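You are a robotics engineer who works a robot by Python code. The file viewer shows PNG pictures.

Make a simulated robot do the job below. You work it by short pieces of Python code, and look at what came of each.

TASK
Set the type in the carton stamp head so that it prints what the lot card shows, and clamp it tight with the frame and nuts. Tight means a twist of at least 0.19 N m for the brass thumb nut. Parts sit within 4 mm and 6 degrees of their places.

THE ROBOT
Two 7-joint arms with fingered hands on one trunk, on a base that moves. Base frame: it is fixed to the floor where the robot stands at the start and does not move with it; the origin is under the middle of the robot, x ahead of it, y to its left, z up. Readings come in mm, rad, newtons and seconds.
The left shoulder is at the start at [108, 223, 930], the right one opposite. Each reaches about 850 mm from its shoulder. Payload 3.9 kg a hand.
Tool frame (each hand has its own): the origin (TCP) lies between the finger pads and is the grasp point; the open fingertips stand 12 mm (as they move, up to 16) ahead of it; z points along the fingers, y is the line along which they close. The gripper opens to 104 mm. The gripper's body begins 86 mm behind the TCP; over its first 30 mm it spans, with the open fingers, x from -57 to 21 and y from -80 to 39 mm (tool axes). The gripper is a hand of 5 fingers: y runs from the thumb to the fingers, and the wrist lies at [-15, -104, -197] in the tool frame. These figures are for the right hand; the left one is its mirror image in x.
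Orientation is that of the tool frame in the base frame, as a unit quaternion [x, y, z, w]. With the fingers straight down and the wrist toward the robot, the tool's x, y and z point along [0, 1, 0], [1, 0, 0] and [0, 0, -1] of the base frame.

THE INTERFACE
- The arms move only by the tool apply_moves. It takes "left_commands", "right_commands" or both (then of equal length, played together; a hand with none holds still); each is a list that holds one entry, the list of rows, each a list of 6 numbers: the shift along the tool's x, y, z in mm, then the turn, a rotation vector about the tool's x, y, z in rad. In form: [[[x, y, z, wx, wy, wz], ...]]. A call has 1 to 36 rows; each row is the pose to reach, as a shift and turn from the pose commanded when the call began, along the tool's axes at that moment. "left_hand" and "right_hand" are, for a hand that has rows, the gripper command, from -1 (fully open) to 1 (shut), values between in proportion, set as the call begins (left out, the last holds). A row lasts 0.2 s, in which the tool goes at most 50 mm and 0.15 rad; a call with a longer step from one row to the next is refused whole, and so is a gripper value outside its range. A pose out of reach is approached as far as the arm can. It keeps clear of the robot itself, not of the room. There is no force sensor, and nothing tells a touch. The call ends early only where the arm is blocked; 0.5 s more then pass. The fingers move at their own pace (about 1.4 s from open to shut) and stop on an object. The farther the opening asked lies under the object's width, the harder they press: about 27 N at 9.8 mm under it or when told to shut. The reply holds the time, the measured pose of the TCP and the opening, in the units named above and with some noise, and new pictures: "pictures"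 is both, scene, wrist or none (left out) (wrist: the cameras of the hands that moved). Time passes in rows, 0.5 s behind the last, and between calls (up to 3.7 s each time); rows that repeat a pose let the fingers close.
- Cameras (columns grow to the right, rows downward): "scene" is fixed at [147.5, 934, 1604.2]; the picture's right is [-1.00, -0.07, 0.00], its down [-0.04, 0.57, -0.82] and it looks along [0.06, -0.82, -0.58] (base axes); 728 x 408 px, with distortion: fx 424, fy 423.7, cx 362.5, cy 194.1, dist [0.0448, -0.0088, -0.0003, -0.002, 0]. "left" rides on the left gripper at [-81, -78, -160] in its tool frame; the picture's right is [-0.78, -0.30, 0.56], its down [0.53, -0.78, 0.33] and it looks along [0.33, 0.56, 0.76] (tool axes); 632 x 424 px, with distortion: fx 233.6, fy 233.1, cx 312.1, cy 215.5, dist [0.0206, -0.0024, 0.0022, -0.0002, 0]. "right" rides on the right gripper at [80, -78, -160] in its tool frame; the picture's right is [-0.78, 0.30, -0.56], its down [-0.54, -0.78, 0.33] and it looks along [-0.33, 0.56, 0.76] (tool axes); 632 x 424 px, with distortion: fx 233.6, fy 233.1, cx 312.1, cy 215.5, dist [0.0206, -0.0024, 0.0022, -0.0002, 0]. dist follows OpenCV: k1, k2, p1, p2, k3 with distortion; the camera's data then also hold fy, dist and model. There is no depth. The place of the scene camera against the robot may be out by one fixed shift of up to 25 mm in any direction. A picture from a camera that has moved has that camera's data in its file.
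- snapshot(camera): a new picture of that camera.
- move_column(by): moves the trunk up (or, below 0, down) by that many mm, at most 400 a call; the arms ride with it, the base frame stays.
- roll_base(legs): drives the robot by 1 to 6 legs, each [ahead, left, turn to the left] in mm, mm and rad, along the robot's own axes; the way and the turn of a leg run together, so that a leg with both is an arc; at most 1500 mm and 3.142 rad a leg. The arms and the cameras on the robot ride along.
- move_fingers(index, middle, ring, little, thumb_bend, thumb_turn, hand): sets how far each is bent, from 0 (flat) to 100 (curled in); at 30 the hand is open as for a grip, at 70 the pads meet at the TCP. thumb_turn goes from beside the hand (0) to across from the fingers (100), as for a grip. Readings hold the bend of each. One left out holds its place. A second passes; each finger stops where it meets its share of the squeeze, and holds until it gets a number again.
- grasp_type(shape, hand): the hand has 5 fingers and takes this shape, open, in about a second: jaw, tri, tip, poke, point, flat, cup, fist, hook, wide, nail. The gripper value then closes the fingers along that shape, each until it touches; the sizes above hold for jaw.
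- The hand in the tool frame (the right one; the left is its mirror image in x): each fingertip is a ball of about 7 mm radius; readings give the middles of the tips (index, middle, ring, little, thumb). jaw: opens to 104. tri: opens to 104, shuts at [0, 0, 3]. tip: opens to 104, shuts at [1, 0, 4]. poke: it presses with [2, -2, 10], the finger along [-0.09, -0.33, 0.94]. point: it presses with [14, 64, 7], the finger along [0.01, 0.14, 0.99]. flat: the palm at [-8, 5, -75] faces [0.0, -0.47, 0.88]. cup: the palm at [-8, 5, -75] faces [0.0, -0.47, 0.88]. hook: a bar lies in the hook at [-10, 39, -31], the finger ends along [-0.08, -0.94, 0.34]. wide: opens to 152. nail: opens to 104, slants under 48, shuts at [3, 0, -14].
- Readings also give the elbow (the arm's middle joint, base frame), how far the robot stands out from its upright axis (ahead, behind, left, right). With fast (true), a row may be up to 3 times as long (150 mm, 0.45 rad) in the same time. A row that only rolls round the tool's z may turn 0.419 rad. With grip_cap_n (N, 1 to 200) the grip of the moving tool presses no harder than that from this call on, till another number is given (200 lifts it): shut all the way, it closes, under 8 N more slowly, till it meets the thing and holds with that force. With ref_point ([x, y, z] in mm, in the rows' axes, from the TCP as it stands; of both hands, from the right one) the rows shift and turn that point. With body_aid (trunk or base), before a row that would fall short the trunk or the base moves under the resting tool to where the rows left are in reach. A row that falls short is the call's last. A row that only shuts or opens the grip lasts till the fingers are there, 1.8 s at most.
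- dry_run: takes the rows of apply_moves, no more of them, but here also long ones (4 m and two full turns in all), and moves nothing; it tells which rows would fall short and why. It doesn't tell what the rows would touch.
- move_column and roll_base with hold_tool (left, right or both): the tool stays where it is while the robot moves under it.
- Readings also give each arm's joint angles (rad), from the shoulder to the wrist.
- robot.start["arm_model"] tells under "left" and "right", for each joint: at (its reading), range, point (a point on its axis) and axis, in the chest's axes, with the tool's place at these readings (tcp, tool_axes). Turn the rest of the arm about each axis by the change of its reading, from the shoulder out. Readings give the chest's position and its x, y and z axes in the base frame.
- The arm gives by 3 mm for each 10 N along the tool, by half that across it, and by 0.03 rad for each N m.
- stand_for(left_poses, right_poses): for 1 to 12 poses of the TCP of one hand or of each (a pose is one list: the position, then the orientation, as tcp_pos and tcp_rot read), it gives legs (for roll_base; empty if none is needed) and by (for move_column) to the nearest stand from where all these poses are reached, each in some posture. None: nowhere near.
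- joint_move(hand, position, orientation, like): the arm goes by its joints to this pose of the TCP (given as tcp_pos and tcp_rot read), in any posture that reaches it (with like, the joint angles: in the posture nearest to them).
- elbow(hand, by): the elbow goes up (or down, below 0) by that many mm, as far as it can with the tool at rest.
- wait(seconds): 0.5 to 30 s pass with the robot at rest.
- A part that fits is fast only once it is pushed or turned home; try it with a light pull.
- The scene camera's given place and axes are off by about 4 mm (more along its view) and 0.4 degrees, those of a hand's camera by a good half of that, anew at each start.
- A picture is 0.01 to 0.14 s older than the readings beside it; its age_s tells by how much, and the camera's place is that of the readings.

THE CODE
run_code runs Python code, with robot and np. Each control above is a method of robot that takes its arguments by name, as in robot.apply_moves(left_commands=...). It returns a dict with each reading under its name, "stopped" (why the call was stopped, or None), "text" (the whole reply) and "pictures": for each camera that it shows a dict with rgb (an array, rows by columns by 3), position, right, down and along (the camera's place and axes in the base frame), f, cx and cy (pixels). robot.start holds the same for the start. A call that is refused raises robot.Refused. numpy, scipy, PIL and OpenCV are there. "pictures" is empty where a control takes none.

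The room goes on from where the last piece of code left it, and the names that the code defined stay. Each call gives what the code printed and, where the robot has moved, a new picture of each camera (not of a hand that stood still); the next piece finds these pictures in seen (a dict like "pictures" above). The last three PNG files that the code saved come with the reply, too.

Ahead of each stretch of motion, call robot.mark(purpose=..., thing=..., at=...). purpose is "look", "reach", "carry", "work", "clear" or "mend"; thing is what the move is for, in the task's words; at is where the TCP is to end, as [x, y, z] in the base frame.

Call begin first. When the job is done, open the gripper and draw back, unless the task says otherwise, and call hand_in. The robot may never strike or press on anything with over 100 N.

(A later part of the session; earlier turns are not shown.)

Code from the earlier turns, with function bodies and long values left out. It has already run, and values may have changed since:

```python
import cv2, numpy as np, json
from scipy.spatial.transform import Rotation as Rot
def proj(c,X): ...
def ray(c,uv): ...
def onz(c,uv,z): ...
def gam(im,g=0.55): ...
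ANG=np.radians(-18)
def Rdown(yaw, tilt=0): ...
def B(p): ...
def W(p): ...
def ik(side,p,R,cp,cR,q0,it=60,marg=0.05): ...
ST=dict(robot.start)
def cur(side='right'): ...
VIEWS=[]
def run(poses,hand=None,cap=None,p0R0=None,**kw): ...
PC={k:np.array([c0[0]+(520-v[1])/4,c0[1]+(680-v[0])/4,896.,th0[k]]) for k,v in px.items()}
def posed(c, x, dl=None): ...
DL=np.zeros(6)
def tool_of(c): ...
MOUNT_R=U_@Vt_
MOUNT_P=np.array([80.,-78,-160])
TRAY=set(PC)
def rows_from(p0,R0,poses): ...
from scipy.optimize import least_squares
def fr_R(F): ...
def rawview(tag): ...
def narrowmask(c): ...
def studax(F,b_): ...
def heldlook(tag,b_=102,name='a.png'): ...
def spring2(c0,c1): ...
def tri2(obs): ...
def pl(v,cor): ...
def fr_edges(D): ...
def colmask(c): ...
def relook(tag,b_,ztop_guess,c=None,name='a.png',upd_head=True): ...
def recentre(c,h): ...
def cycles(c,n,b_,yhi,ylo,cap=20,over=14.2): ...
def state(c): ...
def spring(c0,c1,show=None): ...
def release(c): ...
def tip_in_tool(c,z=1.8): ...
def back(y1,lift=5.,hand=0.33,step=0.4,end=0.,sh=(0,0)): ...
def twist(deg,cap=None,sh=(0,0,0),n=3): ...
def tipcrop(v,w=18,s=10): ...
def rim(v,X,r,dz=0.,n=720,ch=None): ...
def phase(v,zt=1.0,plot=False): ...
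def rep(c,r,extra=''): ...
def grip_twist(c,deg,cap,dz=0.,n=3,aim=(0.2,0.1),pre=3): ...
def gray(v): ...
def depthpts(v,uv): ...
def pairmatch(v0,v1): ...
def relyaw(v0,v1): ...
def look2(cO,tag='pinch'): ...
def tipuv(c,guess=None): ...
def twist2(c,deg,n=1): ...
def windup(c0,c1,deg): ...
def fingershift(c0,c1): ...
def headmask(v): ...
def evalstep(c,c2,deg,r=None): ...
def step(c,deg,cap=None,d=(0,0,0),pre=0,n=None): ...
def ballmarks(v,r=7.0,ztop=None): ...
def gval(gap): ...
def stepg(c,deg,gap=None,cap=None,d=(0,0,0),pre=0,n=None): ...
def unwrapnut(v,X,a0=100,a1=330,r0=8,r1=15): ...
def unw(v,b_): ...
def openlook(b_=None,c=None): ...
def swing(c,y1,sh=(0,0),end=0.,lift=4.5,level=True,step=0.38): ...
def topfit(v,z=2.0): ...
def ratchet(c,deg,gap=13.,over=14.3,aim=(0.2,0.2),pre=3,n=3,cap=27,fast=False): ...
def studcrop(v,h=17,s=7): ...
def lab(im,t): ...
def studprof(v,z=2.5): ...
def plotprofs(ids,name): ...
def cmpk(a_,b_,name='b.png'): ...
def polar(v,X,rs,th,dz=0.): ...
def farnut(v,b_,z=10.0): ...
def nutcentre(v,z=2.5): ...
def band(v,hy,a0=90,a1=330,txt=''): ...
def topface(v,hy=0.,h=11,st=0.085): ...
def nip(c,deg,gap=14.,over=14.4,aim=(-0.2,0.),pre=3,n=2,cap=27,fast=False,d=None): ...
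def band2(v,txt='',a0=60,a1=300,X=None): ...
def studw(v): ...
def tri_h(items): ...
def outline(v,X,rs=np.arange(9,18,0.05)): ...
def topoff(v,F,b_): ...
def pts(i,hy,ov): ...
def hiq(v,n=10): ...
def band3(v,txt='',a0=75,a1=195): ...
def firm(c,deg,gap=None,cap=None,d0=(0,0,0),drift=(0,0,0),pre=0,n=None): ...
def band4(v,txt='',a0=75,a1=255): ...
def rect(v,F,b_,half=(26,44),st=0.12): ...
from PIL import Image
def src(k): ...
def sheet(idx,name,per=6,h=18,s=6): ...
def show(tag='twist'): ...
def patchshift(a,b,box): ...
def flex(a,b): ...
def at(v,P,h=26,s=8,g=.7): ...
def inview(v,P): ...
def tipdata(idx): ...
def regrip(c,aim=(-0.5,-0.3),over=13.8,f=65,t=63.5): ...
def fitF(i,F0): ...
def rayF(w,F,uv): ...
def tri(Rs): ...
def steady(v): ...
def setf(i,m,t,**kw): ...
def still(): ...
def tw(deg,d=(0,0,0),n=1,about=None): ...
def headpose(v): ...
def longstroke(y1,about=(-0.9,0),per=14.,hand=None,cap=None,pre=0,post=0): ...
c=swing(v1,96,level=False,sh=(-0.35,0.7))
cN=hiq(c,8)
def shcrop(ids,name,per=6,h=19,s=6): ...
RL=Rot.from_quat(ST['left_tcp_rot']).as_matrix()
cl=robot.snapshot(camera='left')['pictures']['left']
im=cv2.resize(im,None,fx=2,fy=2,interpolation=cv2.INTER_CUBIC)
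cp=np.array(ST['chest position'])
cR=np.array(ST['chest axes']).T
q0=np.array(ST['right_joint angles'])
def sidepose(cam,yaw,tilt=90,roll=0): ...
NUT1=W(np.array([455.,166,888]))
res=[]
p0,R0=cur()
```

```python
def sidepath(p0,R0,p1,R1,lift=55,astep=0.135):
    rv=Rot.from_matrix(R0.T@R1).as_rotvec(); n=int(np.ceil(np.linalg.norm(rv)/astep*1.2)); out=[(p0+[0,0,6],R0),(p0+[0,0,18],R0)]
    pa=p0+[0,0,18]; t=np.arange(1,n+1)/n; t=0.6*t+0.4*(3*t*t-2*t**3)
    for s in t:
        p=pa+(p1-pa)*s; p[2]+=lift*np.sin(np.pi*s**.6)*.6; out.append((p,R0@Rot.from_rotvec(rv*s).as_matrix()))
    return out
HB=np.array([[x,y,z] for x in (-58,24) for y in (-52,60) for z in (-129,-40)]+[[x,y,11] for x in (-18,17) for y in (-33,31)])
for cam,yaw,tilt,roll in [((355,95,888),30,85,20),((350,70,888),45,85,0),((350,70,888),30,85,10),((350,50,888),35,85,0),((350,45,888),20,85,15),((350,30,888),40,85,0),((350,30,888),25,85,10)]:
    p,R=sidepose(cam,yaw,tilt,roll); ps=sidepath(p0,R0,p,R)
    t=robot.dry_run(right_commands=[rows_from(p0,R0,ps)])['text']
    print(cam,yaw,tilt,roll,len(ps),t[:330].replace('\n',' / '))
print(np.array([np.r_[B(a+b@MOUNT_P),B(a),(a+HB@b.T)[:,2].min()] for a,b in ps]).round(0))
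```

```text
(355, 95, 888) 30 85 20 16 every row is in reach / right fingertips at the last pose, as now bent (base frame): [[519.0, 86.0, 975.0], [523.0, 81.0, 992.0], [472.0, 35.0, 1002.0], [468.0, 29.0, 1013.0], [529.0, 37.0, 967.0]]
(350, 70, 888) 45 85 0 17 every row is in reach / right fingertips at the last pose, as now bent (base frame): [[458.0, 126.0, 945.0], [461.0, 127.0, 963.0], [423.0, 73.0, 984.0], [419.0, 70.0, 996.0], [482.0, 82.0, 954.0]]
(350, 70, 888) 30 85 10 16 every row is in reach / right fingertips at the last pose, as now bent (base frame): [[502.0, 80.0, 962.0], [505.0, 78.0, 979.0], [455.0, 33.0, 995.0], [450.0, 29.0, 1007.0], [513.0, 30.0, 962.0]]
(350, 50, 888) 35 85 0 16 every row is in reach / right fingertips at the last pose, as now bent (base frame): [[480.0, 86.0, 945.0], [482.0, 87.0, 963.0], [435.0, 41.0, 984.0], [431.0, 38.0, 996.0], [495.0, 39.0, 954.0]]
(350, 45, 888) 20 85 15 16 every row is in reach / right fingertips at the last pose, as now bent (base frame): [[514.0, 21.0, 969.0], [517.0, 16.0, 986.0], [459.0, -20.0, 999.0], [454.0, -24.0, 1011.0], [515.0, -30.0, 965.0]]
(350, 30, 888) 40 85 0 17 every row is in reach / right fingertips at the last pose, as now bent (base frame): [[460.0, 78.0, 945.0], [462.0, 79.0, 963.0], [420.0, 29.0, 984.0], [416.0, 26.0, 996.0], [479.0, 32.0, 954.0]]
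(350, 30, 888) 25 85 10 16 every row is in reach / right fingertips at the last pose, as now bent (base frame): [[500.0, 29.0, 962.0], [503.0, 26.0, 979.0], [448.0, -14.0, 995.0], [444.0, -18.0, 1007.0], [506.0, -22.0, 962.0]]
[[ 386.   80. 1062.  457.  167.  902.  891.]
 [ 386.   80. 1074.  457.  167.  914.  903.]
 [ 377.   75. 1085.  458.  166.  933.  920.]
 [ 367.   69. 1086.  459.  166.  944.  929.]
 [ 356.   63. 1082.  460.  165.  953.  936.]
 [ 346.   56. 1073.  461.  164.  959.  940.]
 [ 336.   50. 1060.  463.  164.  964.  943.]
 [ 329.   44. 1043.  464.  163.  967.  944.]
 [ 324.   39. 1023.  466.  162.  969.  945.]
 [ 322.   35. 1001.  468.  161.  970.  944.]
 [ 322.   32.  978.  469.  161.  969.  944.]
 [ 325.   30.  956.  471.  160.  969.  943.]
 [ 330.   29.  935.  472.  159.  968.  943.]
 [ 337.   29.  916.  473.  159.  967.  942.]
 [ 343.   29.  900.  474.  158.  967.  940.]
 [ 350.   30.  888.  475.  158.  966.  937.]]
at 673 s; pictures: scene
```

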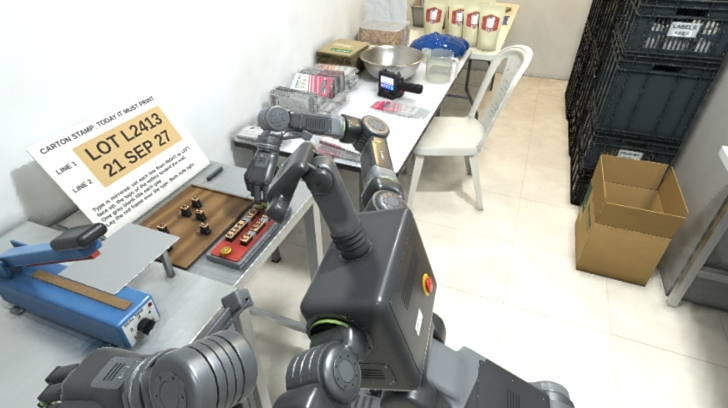

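```python
Q_WORK=list(ST['right_joint angles']); P_WORK,R_WORK=cur()
p,R=sidepose((352,85,889),30,85,15); p0,R0=cur(); ps=sidepath(p0,R0,p,R)
t=robot.dry_run(right_commands=[rows_from(p0,R0,ps)])['text']; print(t[:60])
assert 'every row' in t
robot.mark(purpose='look',thing='brass thumb nut',at=[float(x) for x in p])
r=run(ps)
vs=hiq(rawview('side'),16); VIEWS[-1]=vs; print(B(vs['position']))
Image.fromarray(vs['rgb']).resize((1264,848),Image.BICUBIC).save('h.png')
```

```text
every row is in reach
right fingertips at the last pose, as 
t 676.9 B [470.4 215.8 972.4] err [ 0.4 -0.4  0.3] rot err deg [-0.09 -0.02 -0.19] gap 36.8 tips [8.8, 24.1, 2.5] [-0.8, -26.2, 3.0] q [2.522, 1.77, -1.899, 2.445, 2.794, -0.349, -2.349] stopped None
[354.992  84.441 889.527]
at 677 s; pictures: scene, right, h.png
```

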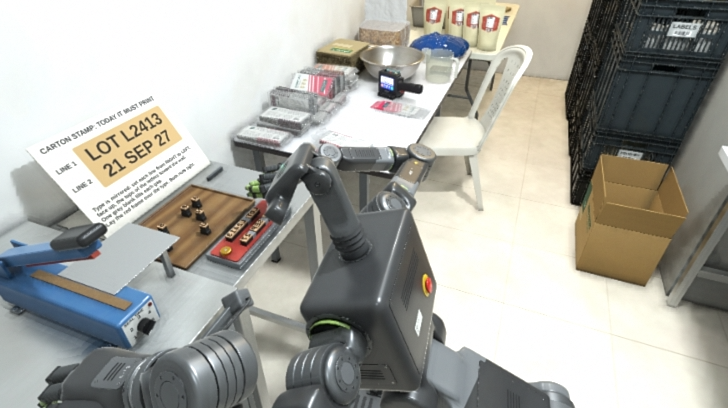

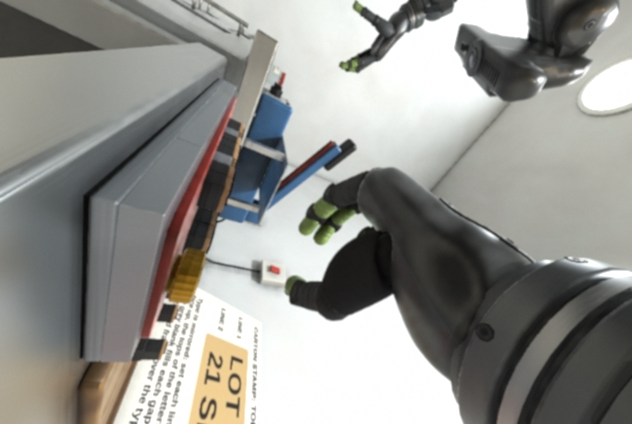

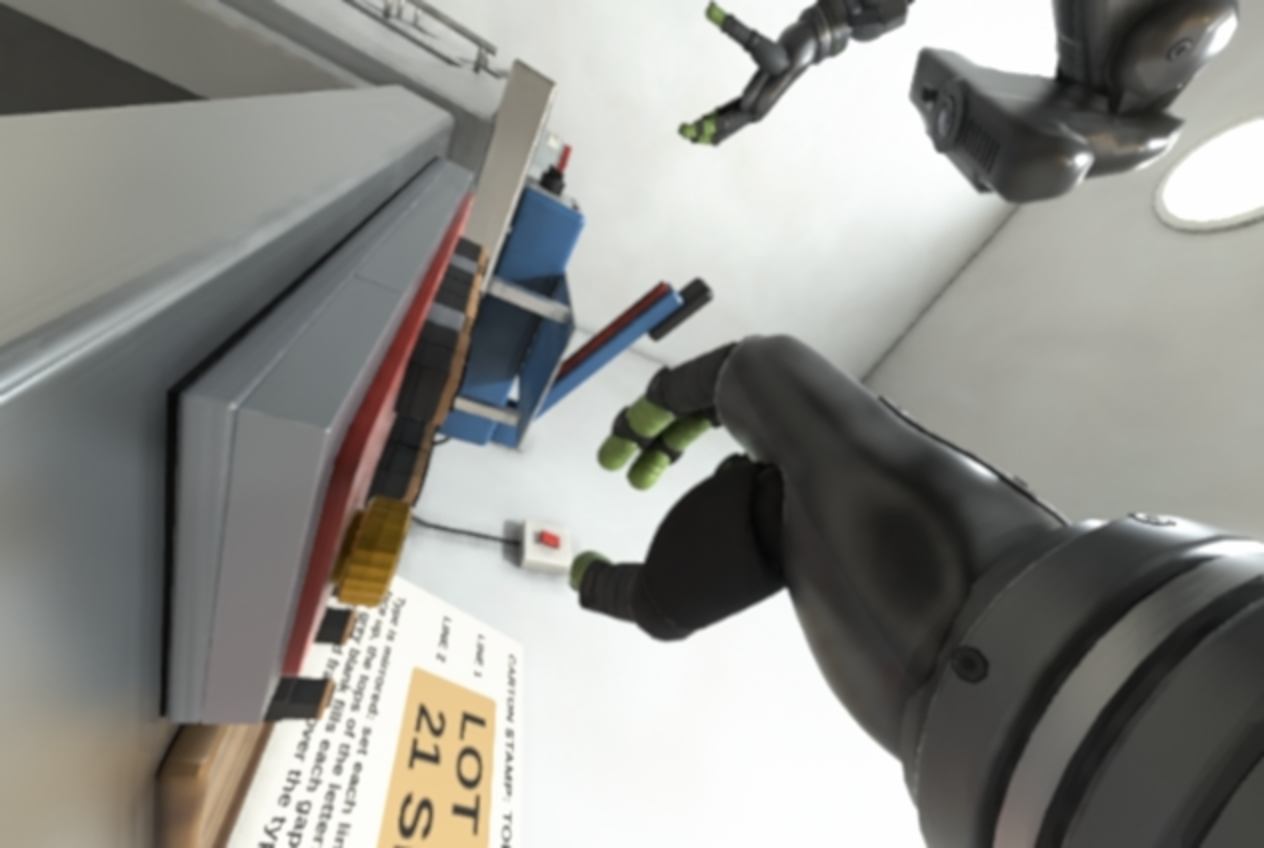

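```python
def levelview(v,az,half=(45,18),dist=130,s=14,zc=886):
    # virtual level camera at the same place, looking along azimuth az (bench frame); s px per mm at dist
    a=np.radians(az); f_=W(np.array([np.cos(a),np.sin(a),0.])); r_=W(np.array([np.sin(a),-np.cos(a),0.]))
    xs=np.arange(-half[0],half[0],1/s); zs=np.arange(half[1],-half[1],-1/s)+zc-v['position'][2]
    P=v['position']+f_*dist+xs[None,:,None]*r_+zs[:,None,None]*np.array([0,0,1.])
    uv=proj(v,P).astype(np.float32); im=cv2.remap(v['rgb'].astype(np.float32),uv[...,0],uv[...,1],cv2.INTER_CUBIC)
    return (np.clip(im/255,0,1)**.7*255).astype(np.uint8)
d=B(NUT1-vs['position']); az=np.degrees(np.arctan2(d[1],d[0])); D_=np.hypot(*d[:2]); print(az,D_)
Image.fromarray(levelview(vs,az,(25,12),D_,28,888)).save('a.png')
Image.fromarray(levelview(vs,az+12,(85,26),D_,9,884)).save('b.png')
```

```text
39.19797822547937 129.04852099247185
at 677 s; pictures: a.png, b.png
```

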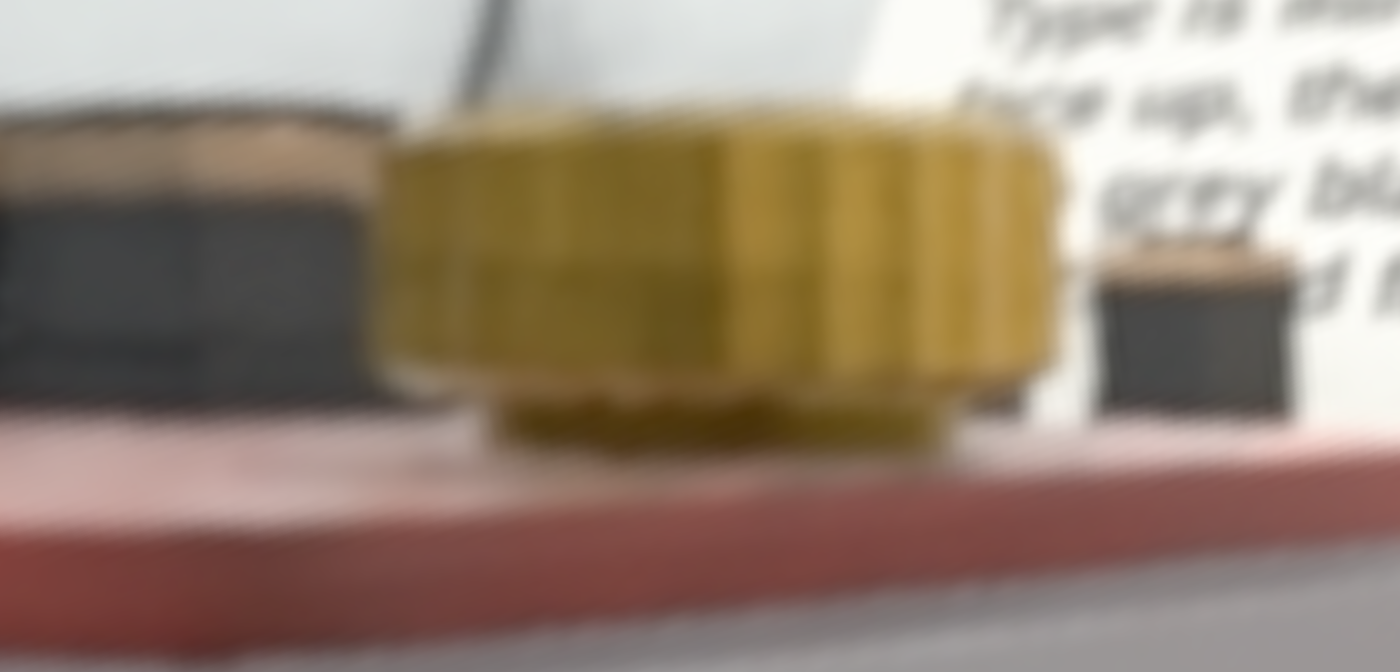

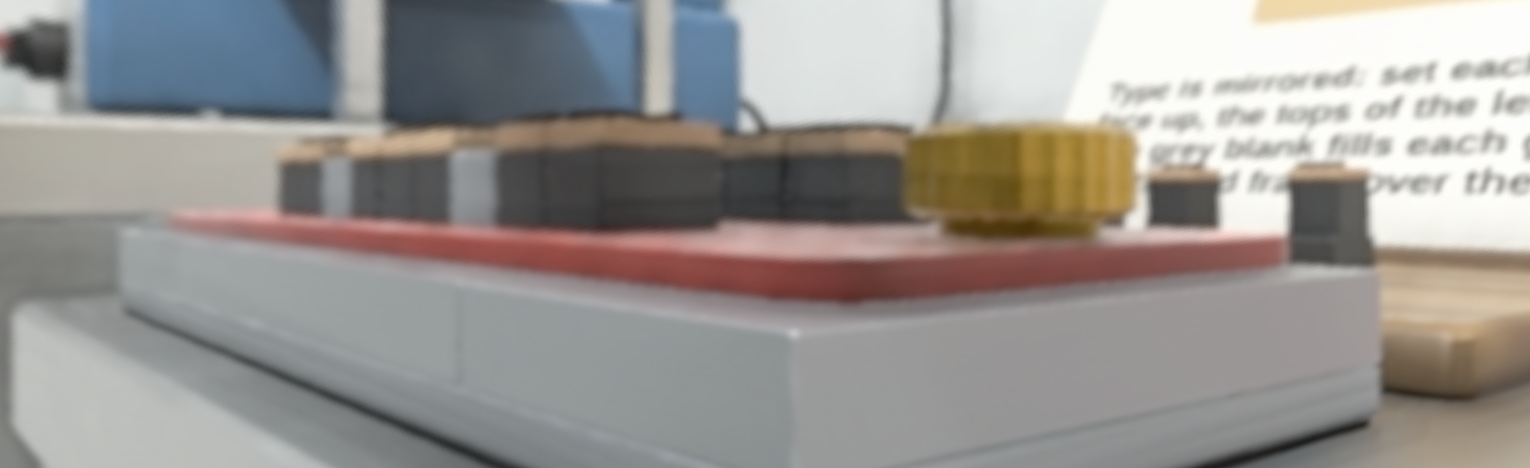

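```python
p0,R0=cur(); r=run([(p0+[0,0,-5.7],R0)])
vs2=hiq(rawview('side2'),24); VIEWS[-1]=vs2; print(B(vs2['position']))
d=B(NUT1-vs2['position']); az2=np.degrees(np.arctan2(d[1],d[0])); D2=np.hypot(*d[:2]); print(az2,D2)
Image.fromarray(levelview(vs2,az2,(25,12),D2,28,888)).save('a.png')
Image.fromarray(levelview(vs2,az2+12,(85,26),D2,9,884)).save('b.png')
```

```text
t 677.5 B [471.4 214.8 968.1] err [ 1.  -1.1  1.4] rot err deg [ 0.01 -0.25 -0.11] gap 36.8 tips [8.8, 24.1, 2.5] [-0.8, -26.2, 3.0] q [2.527, 1.777, -1.927, 2.45, 2.808, -0.344, -2.384] stopped None
[354.898  84.724 884.229]
39.07422220833785 128.94281205542543
at 678 s; pictures: scene, right, a.png, b.png
```

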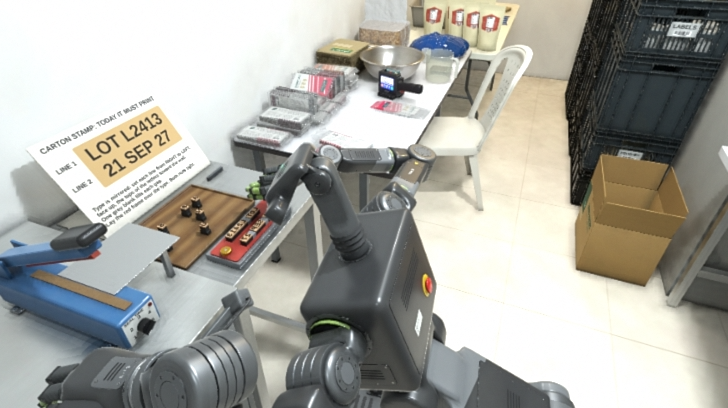

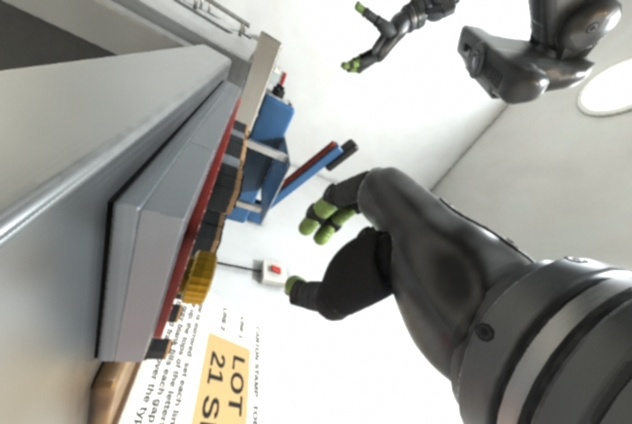

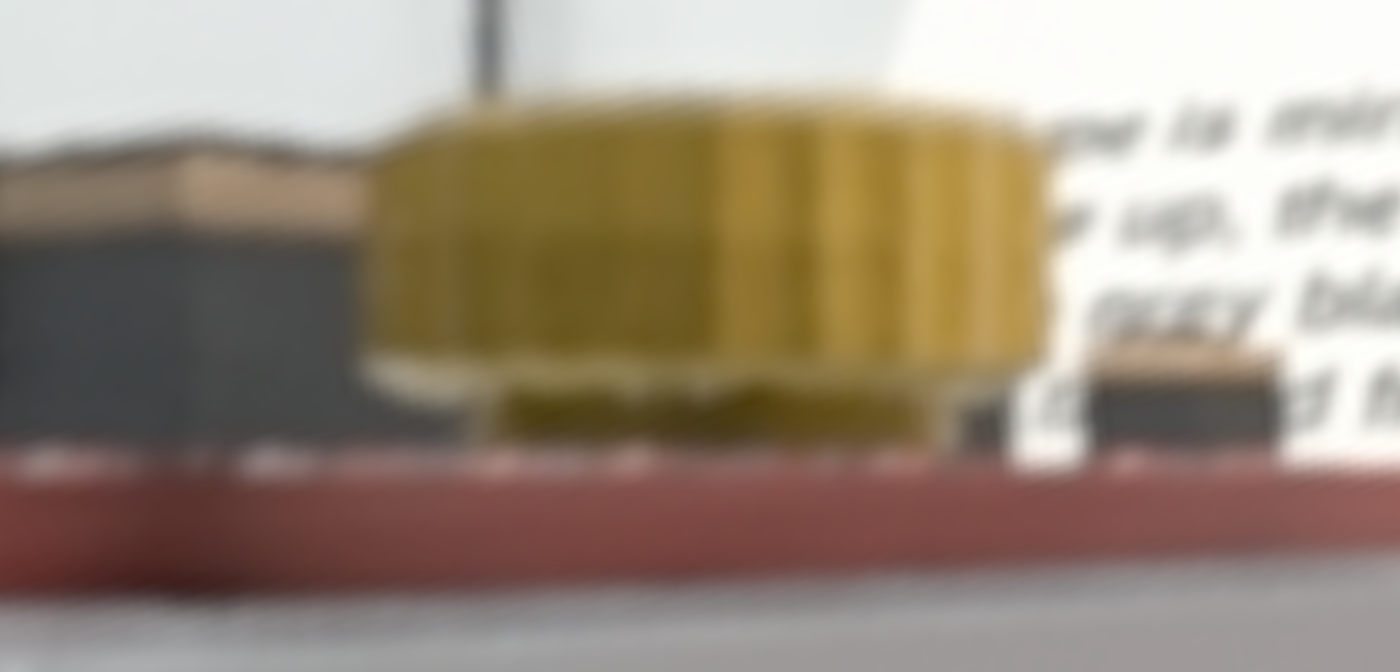

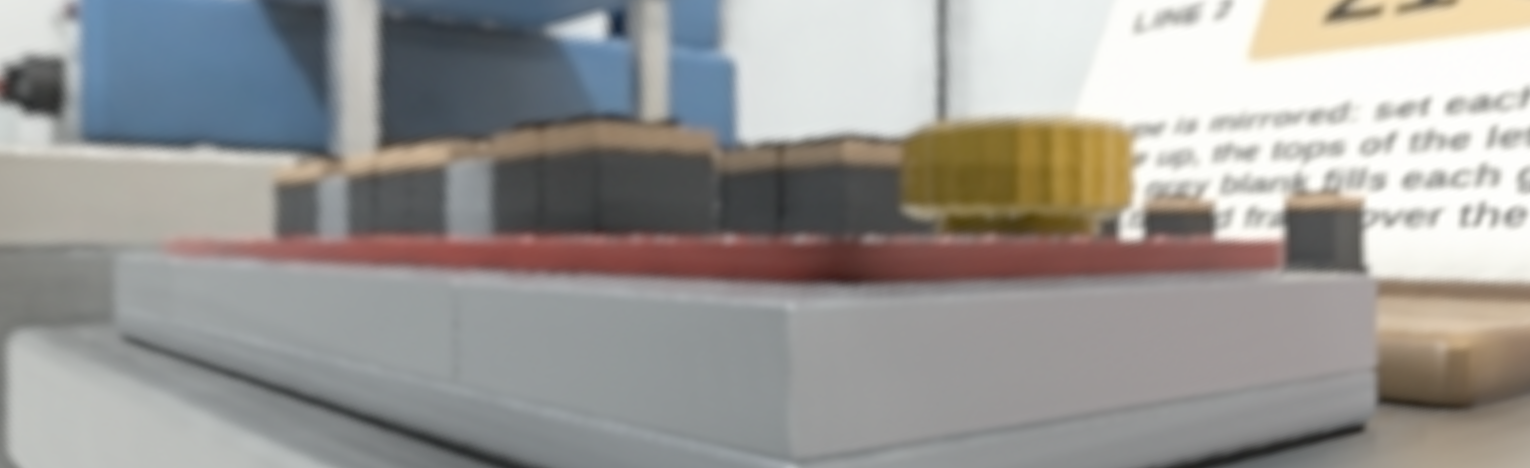

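```python
def lvcoords(v,az,dist,box):
    x0,y0,x1,y1=box; X,Y=np.meshgrid(np.arange(x0,x1),np.arange(y0,y1)); uv=np.c_[X.ravel(),Y.ravel()].astype(float)
    d=B(np.array(ray(v,uv))); a=np.radians(az); f_=d[:,0]*np.cos(a)+d[:,1]*np.sin(a); r_=d[:,0]*np.sin(a)-d[:,1]*np.cos(a)
    return r_/f_*dist, d[:,2]/f_*dist+v['position'][2], v['rgb'][y0:y1,x0:x1].reshape(-1,3).astype(float)
x,z,rgb=lvcoords(vs2,az2,D2,(150,210,230,340))
# colour against height, for strips across the picture
strips=[(-22,-13),(-7,-3),(-3,1),(1,5),(5,8),(11.5,13),(15,20),(21.5,27)]
print('z     '+'  '.join('%11s'%str(s) for s in strips))
for zz in np.arange(886.4,881.9,-0.25):
    row=[]
    for a,b in strips:
        k=(x>a)&(x<b); w=np.exp(-((z[k]-zz)/0.13)**2); row.append('%3.0f %3.0f %3.0f'%tuple((rgb[k]*w[:,None]).sum(0)/w.sum()))
    print('%.2f'%zz,'   '.join(row))
im=vs2['rgb'][235:315,165:225]; im=np.rot90(im,1); Image.fromarray(gam(np.ascontiguousarray(im),.7)).resize((80*16,60*16),Image.NEAREST).save('a.png')
```

```text
z      (-22, -13)     (-7, -3)      (-3, 1)       (1, 5)       (5, 8)   (11.5, 13)     (15, 20)   (21.5, 27)
886.40  39  40  41    98  81  41    93  77  40    91  72  30   105  84  39   193 185 170    84  69  55   203 202 195
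886.15  39  40  41    85  70  32    85  71  38    79  61  22    96  75  33   207 203 193    64  55  45   187 186 180
885.90  39  40  41    69  55  21    70  57  28    68  51  14    91  71  31   189 186 178    54  48  42   191 190 183
885.65  39  40  40    60  47  15    60  49  21    59  43   9    82  62  24   207 205 197    50  48  44   190 190 183
885.40  39  40  40    52  40  10    50  39  13    58  42   8    77  58  20   186 185 178    50  48  46   200 199 192
885.15  39  40  40    50  38  10    46  35  11    56  40   8    77  58  21   196 195 188    50  48  47   200 199 192
884.90  39  39  39    51  38  13    46  35  11    57  41  11    76  56  21   198 196 189    51  48  47   210 209 202
884.65  41  40  39    52  39  16    48  35  14    59  42  15    78  57  24   209 207 200    53  48  46   229 227 219
884.40  45  41  41    58  44  25    55  40  22    61  43  20    77  56  28   228 224 216    59  50  47   244 240 232
884.15  54  46  46    72  54  39    67  48  34    71  50  31    88  62  39   237 230 222    72  57  54   251 245 237
883.90  65  53  53    88  67  56    83  59  49    80  55  41    99  68  51   229 217 209    93  69  66   246 233 225
883.65  76  59  57   106  79  70    98  69  61    94  63  53   109  73  60   209 191 183   109  77  74   226 203 195
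883.40  80  59  57   116  83  77   105  70  63   102  65  57   115  74  64   178 155 147   120  81  77   192 159 152
883.15  79  53  50   114  76  71   107  66  61   105  62  56   111  66  59   138 105  99   118  74  70   157 116 109
882.90  76  45  43   108  65  60   103  58  52   104  57  51   107  59  53   114  76  70   113  66  62   130  83  77
882.65  69  36  33   100  55  50   100  52  47   101  52  47   101  52  47   101  57  52   108  59  55   121  69  64
882.40  67  33  30    97  49  45    98  49  44    99  49  44    99  49  44    97  50  46   105  55  51   118  65  60
882.15  67  31  28    95  47  42    97  47  43    97  47  42    97  47  43    97  48  44   103  54  50   118  63  59
at 678 s; pictures: a.png
```

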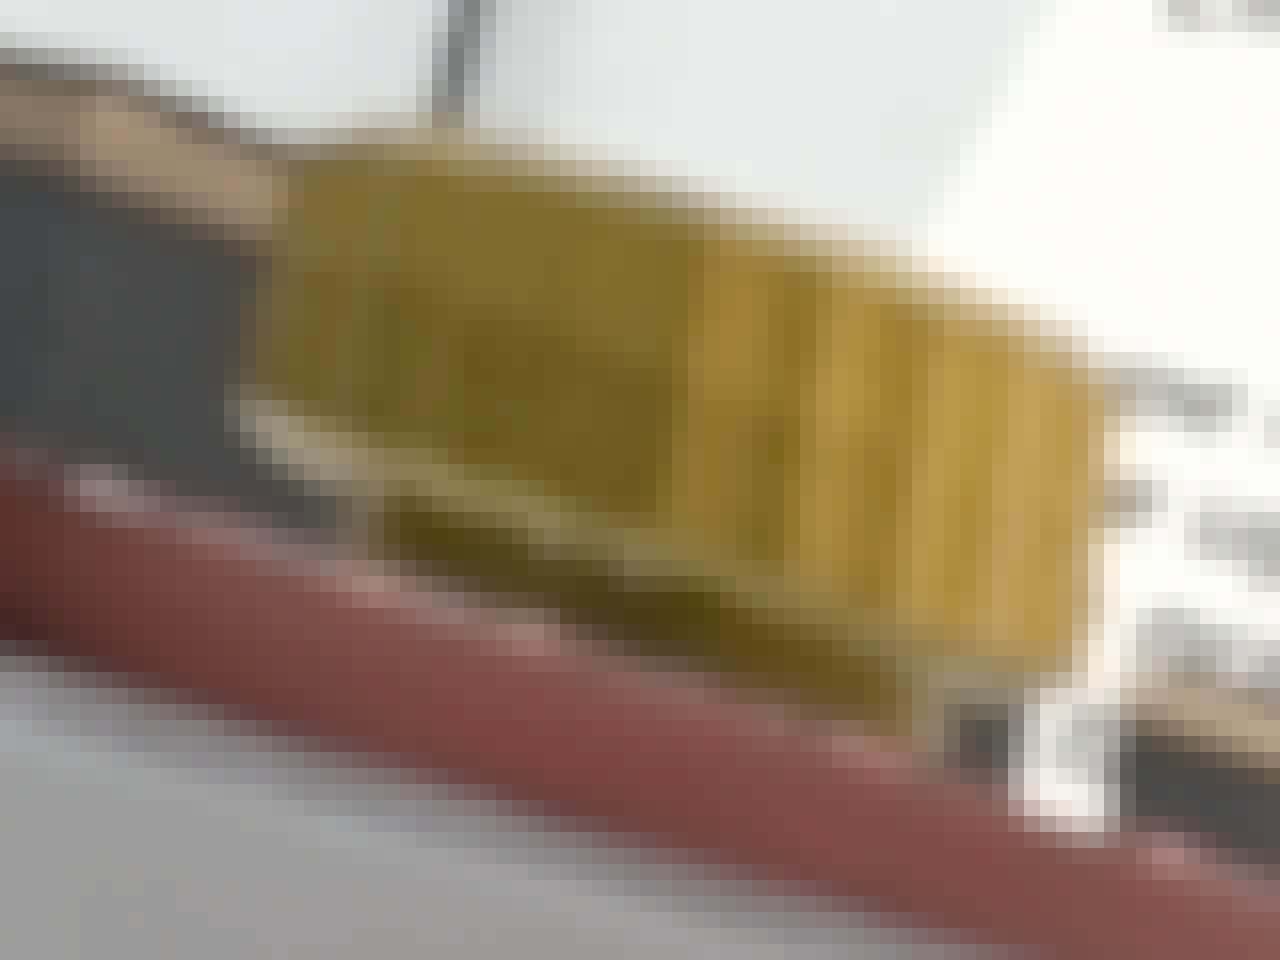

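```python
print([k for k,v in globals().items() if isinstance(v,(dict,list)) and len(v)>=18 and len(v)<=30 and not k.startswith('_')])
cs=robot.snapshot(camera='scene')['pictures']['scene']
for px_ in [(392,398),(370,414),(401,423),(410,450),(324,453)]:
    X=B(onz(cs,np.array(px_)/2.,893.)); d=X-B(vs2['position']); a=np.degrees(np.arctan2(d[1],d[0])); D=np.hypot(*d[:2]); print(X.round(0),'x at nut %.1f'%(-np.tan(np.radians(a-az2))*D2),'half width %.1f'%(9/D*D2))
for k in ['PC','P','TR0','PCS','pcs','TRAY']:
    if k in globals(): print(k,type(globals()[k]))
```

```text
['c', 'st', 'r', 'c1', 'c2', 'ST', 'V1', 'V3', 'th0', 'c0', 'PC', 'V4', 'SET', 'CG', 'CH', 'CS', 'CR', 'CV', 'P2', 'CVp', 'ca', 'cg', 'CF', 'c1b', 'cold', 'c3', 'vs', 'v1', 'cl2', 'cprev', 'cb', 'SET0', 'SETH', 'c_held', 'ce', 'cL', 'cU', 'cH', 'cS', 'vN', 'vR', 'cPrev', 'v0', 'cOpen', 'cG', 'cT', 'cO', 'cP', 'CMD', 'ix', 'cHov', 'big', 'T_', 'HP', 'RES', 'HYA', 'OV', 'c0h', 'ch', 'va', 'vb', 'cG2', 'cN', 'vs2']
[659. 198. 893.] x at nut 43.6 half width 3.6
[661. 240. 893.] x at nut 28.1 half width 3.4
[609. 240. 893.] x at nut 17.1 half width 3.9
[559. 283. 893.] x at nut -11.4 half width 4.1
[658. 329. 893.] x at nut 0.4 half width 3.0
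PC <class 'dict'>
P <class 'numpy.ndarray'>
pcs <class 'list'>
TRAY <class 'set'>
at 678 s; pictures: none, as the robot has not moved
```

```python
print(TRAY)
for k in TRAY:
    v=PC[k]; print(k,np.round(v,1) if not isinstance(v,dict) else v)
    X=np.array(v[:3],float); d=X-B(vs2['position']); a=np.degrees(np.arctan2(d[1],d[0])); D=np.hypot(*d[:2]); print('    x at nut %.1f'%(-np.tan(np.radians(a-az2))*D2),'half width %.1f'%(9/D*D2))
```

```text
{9, 10, 11, 15, 16, 21}
9 [661.2 354.9 892.3  -0.4]
    x at nut -5.3 half width 2.8
10 [661.6 270.7 892.3   0.7]
    x at nut 17.8 half width 3.2
11 [661.6 228.5 892.3   0.9]
    x at nut 32.1 half width 3.4
15 [612.8 396.6 892.3   1.5]
    x at nut -25.9 half width 2.9
16 [613.3 270.4 892.3   2.2]
    x at nut 7.6 half width 3.6
21 [565.1 312.2 892.3   0.4]
    x at nut -18.6 half width 3.7
at 678 s; pictures: none, as the robot has not moved
```

```python
p0,R0=cur(); r=run([(p0+W(np.array([0,-9.,0])),R0)])
vs3=hiq(rawview('side3'),24); VIEWS[-1]=vs3; print(B(vs3['position']))
d=B(NUT1-vs3['position']); az3=np.degrees(np.arctan2(d[1],d[0])); D3=np.hypot(*d[:2]); print(az3,D3)
Image.fromarray(levelview(vs3,az3,(25,12),D3,28,888)).save('a.png')
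def prof(v,az,D,strips,z0=886.4,z1=881.9):
    x,z,rgb=lvcoords(v,az,D,(150,200,240,340))
    print('z     '+'  '.join('%12s'%str(s) for s in strips))
    for zz in np.arange(z0,z1,-0.25):
        row=[]
        for a,b in strips:
            k=(x>a)&(x<b); w=np.exp(-((z[k]-zz)/0.13)**2)+1e-30; row.append('%3.0f %3.0f %3.0f'%tuple((rgb[k]*w[:,None]).sum(0)/w.sum()))
        print('%.2f'%zz,'   '.join(row))
prof(vs3,az3,D3,[(-22,-13),(-7,-3.5),(-2,2),(3.8,7),(10,14)])
```

```text
t 678.2 B [470.5 207.1 967.5] err [-0.9  1.4 -0.6] rot err deg [0. 0. 0.] gap 36.8 tips [8.8, 24.1, 2.5] [-0.8, -26.2, 3.0] q [2.531, 1.801, -1.923, 2.435, 2.812, -0.386, -2.389] stopped None
[353.537  76.286 883.326]
41.483216800465065 135.4371418480646
z       (-22, -13)    (-7, -3.5)       (-2, 2)      (3.8, 7)      (10, 14)
886.40  37  38  39    95  79  42    91  74  37   108  86  41   112  92  67
886.15  37  39  39    87  73  38    83  68  35   104  83  42    90  75  58
885.90  37  38  39    77  64  32    76  62  32    96  76  38    80  69  55
885.65  37  39  39    65  52  22    65  51  25    90  70  34    63  57  48
885.40  37  38  39    56  45  17    57  44  19    79  60  26    59  54  48
885.15  37  38  38    49  38  12    48  36  12    74  55  21    52  49  45
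884.90  38  37  38    48  37  14    47  35  10    72  53  21    52  49  45
884.65  40  38  38    51  40  19    48  35  11    72  54  25    51  48  45
884.40  45  40  40    64  51  34    51  36  15    78  60  35    54  49  46
884.15  55  46  45    78  64  50    59  41  22    94  77  55    58  49  46
883.90  65  51  50    96  79  67    68  45  30   104  85  66    68  54  51
883.65  74  55  53   109  88  79    81  53  41   123 102  88    79  58  55
883.40  79  56  53   114  87  79    90  55  47   119  93  82    92  64  60
883.15  79  51  48   110  78  72    97  57  50   118  87  79    98  63  59
882.90  76  45  42   103  66  61    99  55  49   106  69  62   101  60  56
882.65  72  39  35    96  54  49    98  51  46    98  57  51   100  54  51
882.40  70  35  31    92  48  43    97  47  42    93  49  44    97  50  46
882.15  69  33  30    90  44  39    95  45  40    92  45  40    95  47  43
at 678 s; pictures: scene, right, a.png
```

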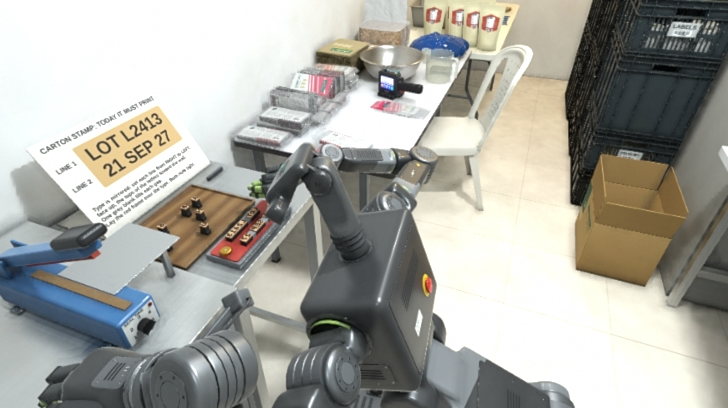

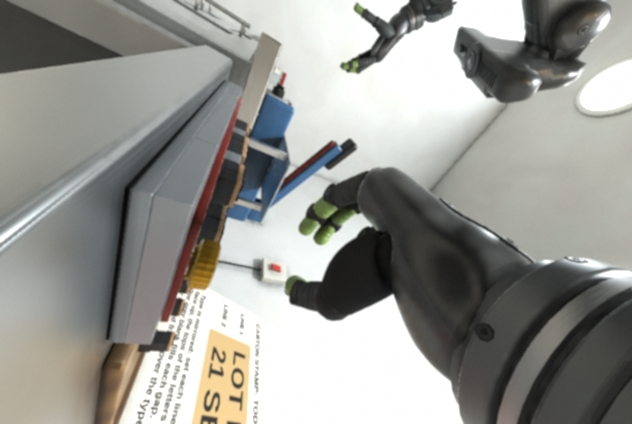

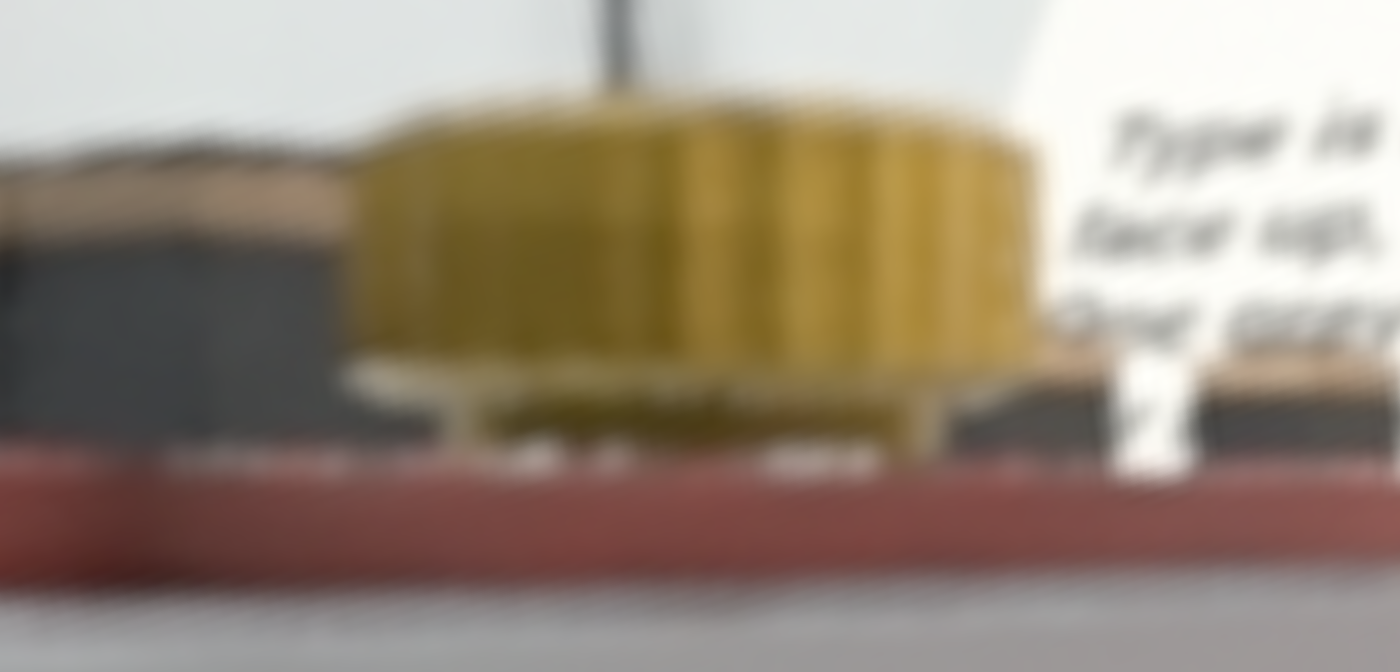

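```python
def prep(i,F0=None):
    v=VIEWS[i]
    if 'tp' not in v:
        v.update(posed(v,np.zeros(6),DL)); v['tp'],v['tR']=tool_of(v)
    return v
def orthoH(v,F,z=12.2,box=(-125,80,-48,48),s=3):
    o,R=fr_R(F); a=np.arange(box[0],box[1],1/s); b=np.arange(box[2],box[3],1/s)
    # a along the head (left +), b across (toward the wall +)
    P=o+(-a)[None,:,None]*R[:,0]+(-b*-1)[:,None,None]*R[:,1]+np.array([0,0,z])
    uv=proj(v,P).astype(np.float32)
    im=cv2.remap(v['rgb'].astype(np.float32),uv[...,0],uv[...,1],cv2.INTER_CUBIC)
    m=cv2.remap(narrowmask(v).astype(np.float32),uv[...,0],uv[...,1],cv2.INTER_LINEAR,borderValue=1)>0
    return im,m
ims=[]
for i in (298,340,342,344):
    v=VIEWS[i]; im,m=orthoH(v,v['F']); im=im.copy(); im[m]*=.5; ims.append(np.clip(im,0,255).astype(np.uint8))
Image.fromarray(np.vstack([np.hstack(ims[:2]),np.hstack(ims[2:])])).save('a.png')
print([(i,'F' in VIEWS[i]) for i in (161,163,165,168,235,242,249,256,258,259,181,183,185,187,189,204,208,220,228)])
```

```text
[(161, True), (163, True), (165, True), (168, True), (235, True), (242, False), (249, True), (256, True), (258, True), (259, True), (181, True), (183, True), (185, True), (187, True), (189, True), (204, True), (208, True), (220, False), (228, False)]
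at 678 s; pictures: a.png
```

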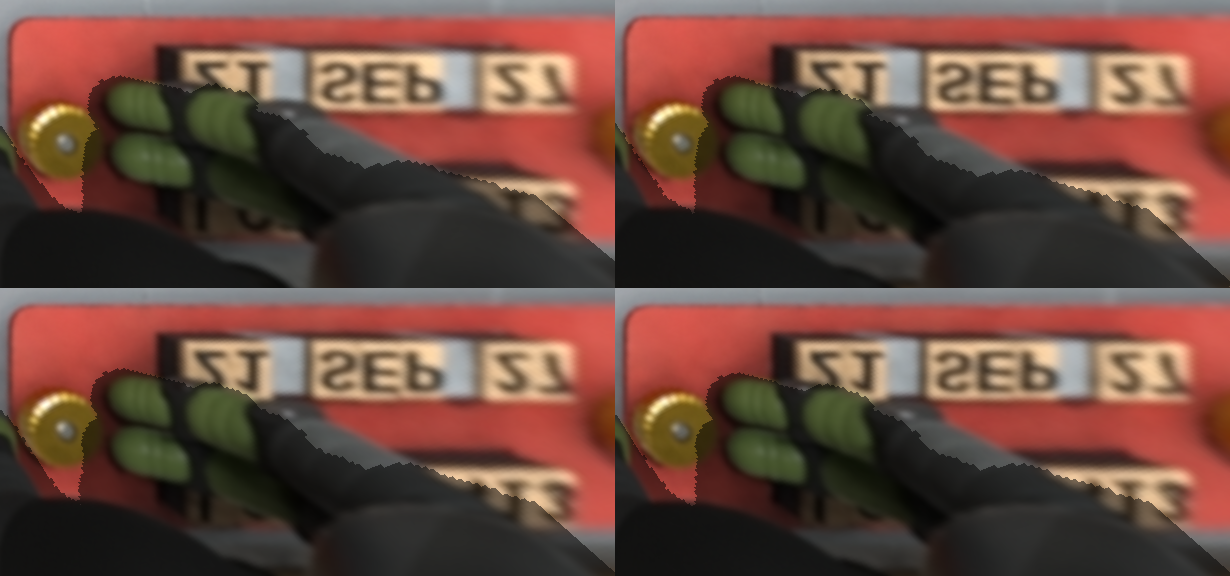

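```python
from scipy.ndimage import map_coordinates, gaussian_filter
def feat(v):
    a=v['rgb'].astype(float); Y=a.mean(-1)
    return dict(Y=gaussian_filter(np.log(Y+25),.6),red=gaussian_filter((a[...,0]-a[...,1])/(Y+25),.6),yel=gaussian_filter((a[...,1]-a[...,2])/(Y+25),.6))
def HP_(F,a,b,z):
    o,R=fr_R(F); a,b=np.broadcast_arrays(a,b); return o+(-a)[...,None]*R[:,0]+b[...,None]*R[:,1]+np.array([0,0,z])
def samp(im,uv): return map_coordinates(im,[uv[:,1],uv[:,0]],order=3,mode='nearest',prefilter=False)
def hgauge(i0,i1,stud=-102,verbose=True):
    v0,v1=prep(i0),prep(i1); F0=v0['F']; F1=v1['F']; f0,f1=feat(v0),feat(v1); m0=narrowmask(v0); m1=narrowmask(v1)
    G=[]
    for bc in (-21,21):
        a,b=np.meshgrid(np.arange(-62,62,.8),bc+np.arange(-6.5,6.6,.8)); G.append(('Y',a.ravel(),b.ravel(),12.3,.6))
    for bc in (-40,40):
        a,b=np.meshgrid(np.arange(-110,110,.8),bc+np.arange(-2.5,2.6,.7)); G.append(('red',a.ravel(),b.ravel(),0.,1.))
    b,a=np.meshgrid(np.arange(-36,36,.5),np.sign(stud)*116+np.arange(-2.5,2.6,.7)); k=np.abs(b)>16; G.append(('red',a[k],b[k],0.,1.5))
    S=[]
    for ch,a,b,z,w in G:
        X0=HP_(F0,a,b,z); X1=HP_(F1,a,b,z); u0=proj(v0,X0); u1=proj(v1,X1); ok=np.ones(len(a),bool)
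        for u,m,v in ((u0,m0,v0),(u1,m1,v1)):
            ins=(u[:,0]>4)&(u[:,0]<627)&(u[:,1]>4)&(u[:,1]<419); ui=np.clip(u.round().astype(int),0,[631,423]); ok&=ins&~cv2.dilate(m.astype(np.uint8),np.ones((5,5),np.uint8)).astype(bool)[ui[:,1],ui[:,0]]
        ok&=np.abs(a-stud)<150
        if ok.sum()>60: S.append((ch,X1[ok],samp(f0[ch],u0[ok]),w))
    o1=HP_(F1,np.array(stud*.7),np.array(0.),6.)
    def mv(X,x): return o1+(X-o1)@Rot.from_rotvec(x[3:6]/100).as_matrix().T+x[:3]
    def res(x):
        out=[]
        for ch,X,t,w in S:
            s=samp(f1[ch],proj(v1,mv(X,x))); A=np.c_[s,np.ones(len(s))]; out.append(w*(A@np.linalg.lstsq(A,t,rcond=None)[0]-t))
        return np.r_[np.concatenate(out),x[3:5]*.5]
    s=least_squares(res,np.zeros(6),loss='soft_l1',f_scale=.03,diff_step=None,x_scale=.1); x=s.x
    # nut outline, far half
    cam=v0['position']; C0=HP_(F0,np.array(float(stud)),np.array(0.),12.); C0=np.array(onz(v0,tipuv(v0),C0[2])).ravel(); h=(C0-cam); el=np.arctan2(-h[2],np.hypot(*h[:2])); e=np.r_[h[:2],0]/np.hypot(*h[:2]); e2=np.array([-e[1],e[0],0])
    th,rr=np.meshgrid(np.radians(np.arange(-95,96,3)),np.arange(9.3,14.2,.4)); Xn=C0+rr.ravel()[:,None]*(np.cos(th.ravel())[:,None]*e+np.sin(th.ravel())[:,None]*e2)
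    o0,R0_=fr_R(F0); o1_,R1_=fr_R(F1); Xn1=mv(o1_+(Xn-o0)@R0_@R1_.T,x)
    u0=proj(v0,Xn); t=samp(f0['red'],u0)-samp(f0['yel'],u0)
    def g(v): 
        a=v['rgb'].astype(float); return cv2.dilate(((a[...,1]>a[...,0]*1.02)&(a[...,1]>a[...,2]*1.15)).astype(np.uint8),np.ones((5,5),np.uint8))>0
    ok=~g(v0)[tuple(u0.round().astype(int).T[::-1])]&~g(v1)[tuple(proj(v1,Xn1).round().astype(int).T[::-1])]; t=t[ok]; Xn1=Xn1[ok]; im1=f1['red']-f1['yel']
    def r2(y):
        s=samp(im1,proj(v1,Xn1+[0,0,y[0]]+y[1]*e2)); A=np.c_[s,np.ones(len(s))]; return A@np.linalg.lstsq(A,t,rcond=None)[0]-t
    s2=least_squares(r2,np.zeros(2),loss='soft_l1',f_scale=.03,x_scale=.1)
    if verbose: print(i0,i1,'dh %+.2f side %+.2f'%tuple(s2.x),'pose',x.round(2),'rms %.3f %.3f'%(np.sqrt(np.mean(s.fun**2)),np.sqrt(np.mean(s2.fun**2))),[len(q[2]) for q in S],ok.sum())
    return s2.x
for i in (340,342,344,249,256,258,259,235): hgauge(298,i)
for i in (161,163,165,235,256,258): hgauge(168,i)
for i in (181,183,185,187,204): hgauge(189,i,102)
```

```text
298 340 dh -0.19 side +0.30 pose [-0.17 -0.16  0.46 -0.04  0.03 -0.02] rms 0.026 0.018 [2124, 1584, 320] 820
298 342 dh +0.24 side -0.13 pose [ 0.18  0.2  -0.61  0.7   0.59  0.09] rms 0.030 0.026 [2124, 1584, 320] 824
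298 344 dh +0.48 side -0.17 pose [ 0.19  0.15 -0.8   0.91  1.57  0.08] rms 0.033 0.034 [2124, 1584, 320] 825
298 249 dh -0.42 side +0.64 pose [-0.91 -1.81  3.42 -1.4   0.55 -0.12] rms 0.055 0.040 [1986, 1584, 320] 813
298 256 dh -0.37 side -0.59 pose [ 0.19  0.02  0.12  0.04 -0.99  0.1 ] rms 0.055 0.053 [1485, 1584, 320] 797
298 258 dh -0.99 side +0.48 pose [ 0.05 -0.52  0.89 -0.    0.    0.1 ] rms 0.055 0.065 [1359, 1584, 320] 823
298 259 dh +2.21 side -0.21 pose [ 0.02  0.18 -1.73  2.88  5.81  0.16] rms 0.066 0.088 [2124, 1584, 320] 813
298 235 dh +0.03 side +1.03 pose [-0.22 -2.04  2.36 -0.01  2.64  0.08] rms 0.044 0.064 [412, 1584, 320] 825
168 161 dh +0.57 side +0.68 pose [-0.61 -1.77  3.7   0.02  0.06  0.04] rms 0.019 0.060 [82, 1584, 320] 792
168 163 dh -0.22 side +1.25 pose [-0.86 -2.88  5.07  0.01  2.41  0.02] rms 0.032 0.019 [73, 1584, 320] 823
168 165 dh +1.10 side +4.75 pose [ -3.86 -13.07   2.58 -38.01  19.13   3.06] rms 0.526 0.176 [1325, 320] 823
168 235 dh -1.07 side +1.48 pose [-1.28 -3.85  5.91  0.02  3.93  0.  ] rms 0.048 0.049 [82, 1584, 320] 823
168 256 dh -1.21 side -0.58 pose [-0.37 -0.38  1.    0.02  0.38 -0.02] rms 0.022 0.039 [82, 1584, 320] 780
168 258 dh -1.86 side +0.86 pose [-0.93 -1.88  3.44  0.01  2.47 -0.03] rms 0.035 0.046 [82, 1584, 320] 803
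189 181 dh +1.53 side -0.14 pose [ 0.76  1.91 -0.22 -0.31 -0.79 -0.33] rms 0.027 0.042 [2329, 1936, 1576, 982] 788
189 183 dh +1.05 side +0.09 pose [ 0.61  1.7  -0.39 -0.75 -0.55 -0.12] rms 0.020 0.047 [2329, 2010, 1576, 1006] 744
189 185 dh +0.86 side -0.12 pose [ 0.65  1.65 -0.35 -0.52 -0.47 -0.15] rms 0.021 0.031 [2329, 1977, 1576, 994] 807
189 187 dh +0.61 side -0.29 pose [ 0.69  1.6  -0.26 -0.37 -0.51 -0.27] rms 0.023 0.032 [2328, 1979, 1576, 1002] 800
189 204 dh -0.83 side -0.77 pose [ 0.86  1.08 -0.47  0.11  1.97 -0.17] rms 0.034 0.016 [2329, 2048, 1576, 1003] 711
at 678 s; pictures: none, as the robot has not moved
```

```python
Fs=c['F'].copy(); Fs[2]=883.5; print(Fs)
def face(v,b,zr=(-19,15),sa=5.5,sz=14):
    a=np.arange(125,-125,-1/sa); zs=np.arange(zr[1],zr[0],-1/sz)
    P=HP_(Fs,a,np.full(len(a),b),0.)[None]+zs[:,None,None]*np.array([0,0,1.])
    uv=proj(v,P).astype(np.float32); return cv2.remap(v['rgb'].astype(np.float32),uv[...,0],uv[...,1],cv2.INTER_CUBIC),a,zs
print(B(HP_(Fs,np.array(100.),np.array(-40.),0.)))
ims=[]
for v in (vs,vs2):
    im,a,zs=face(v,-40); im=(np.clip(im/255,0,1)**.7*255).astype(np.uint8)
    for z in (0,-4): im[np.argmin(abs(zs-z)),::12]=(0,0,255)
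    ims.append(im)
Image.fromarray(np.vstack(ims)).save('a.png')
for v in (vs,vs2,vs3):
    im,a,zs=face(v,-40,(-8,4),2,20); red=im[...,0]-im[...,1]; out=[]
    for a0 in range(-100,101,25):
        k=abs(a-a0)<12; p=red[:,k].mean(1); j=p.argmax(); m=p[j]
        top=np.interp((m+p[:8].mean())/2,np.maximum.accumulate(p[:j+1]),zs[:j+1]); bot=np.interp((m+p[-8:].mean())/2,np.maximum.accumulate(p[j:][::-1]),zs[j:][::-1]); out.append('%d: %.2f %.2f (%.2f)'%(a0,top,bot,top-bot))
    print(' | '.join(out))
```

```text
[453.185 268.565 883.5   -89.429   0.      0.   ]
[412.19  368.161 883.5  ]
-100: 1.68 -3.21 (4.90) | -75: 1.18 -3.25 (4.42) | -50: 1.08 -3.36 (4.44) | -25: 1.16 -3.49 (4.64) | 0: 1.12 -3.52 (4.64) | 25: 1.59 -3.50 (5.09) | 50: 1.35 -3.67 (5.03) | 75: 0.88 -3.88 (4.76) | 100: 0.78 -4.07 (4.85)
-100: 0.40 -3.34 (3.74) | -75: 0.41 -3.46 (3.87) | -50: 0.22 -3.59 (3.81) | -25: 0.33 -3.73 (4.07) | 0: 0.03 -4.01 (4.04) | 25: -0.08 -4.03 (3.94) | 50: -0.16 -4.16 (4.00) | 75: -0.16 -4.42 (4.26) | 100: -0.15 -4.43 (4.28)
-100: 0.16 -3.51 (3.67) | -75: 0.27 -3.55 (3.82) | -50: 0.24 -3.64 (3.88) | -25: 0.43 -3.67 (4.10) | 0: 0.21 -3.74 (3.95) | 25: 0.29 -3.79 (4.08) | 50: 0.11 -3.99 (4.10) | 75: 0.11 -4.18 (4.29) | 100: 0.39 -3.97 (4.36)
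at 678 s; pictures: a.png
```

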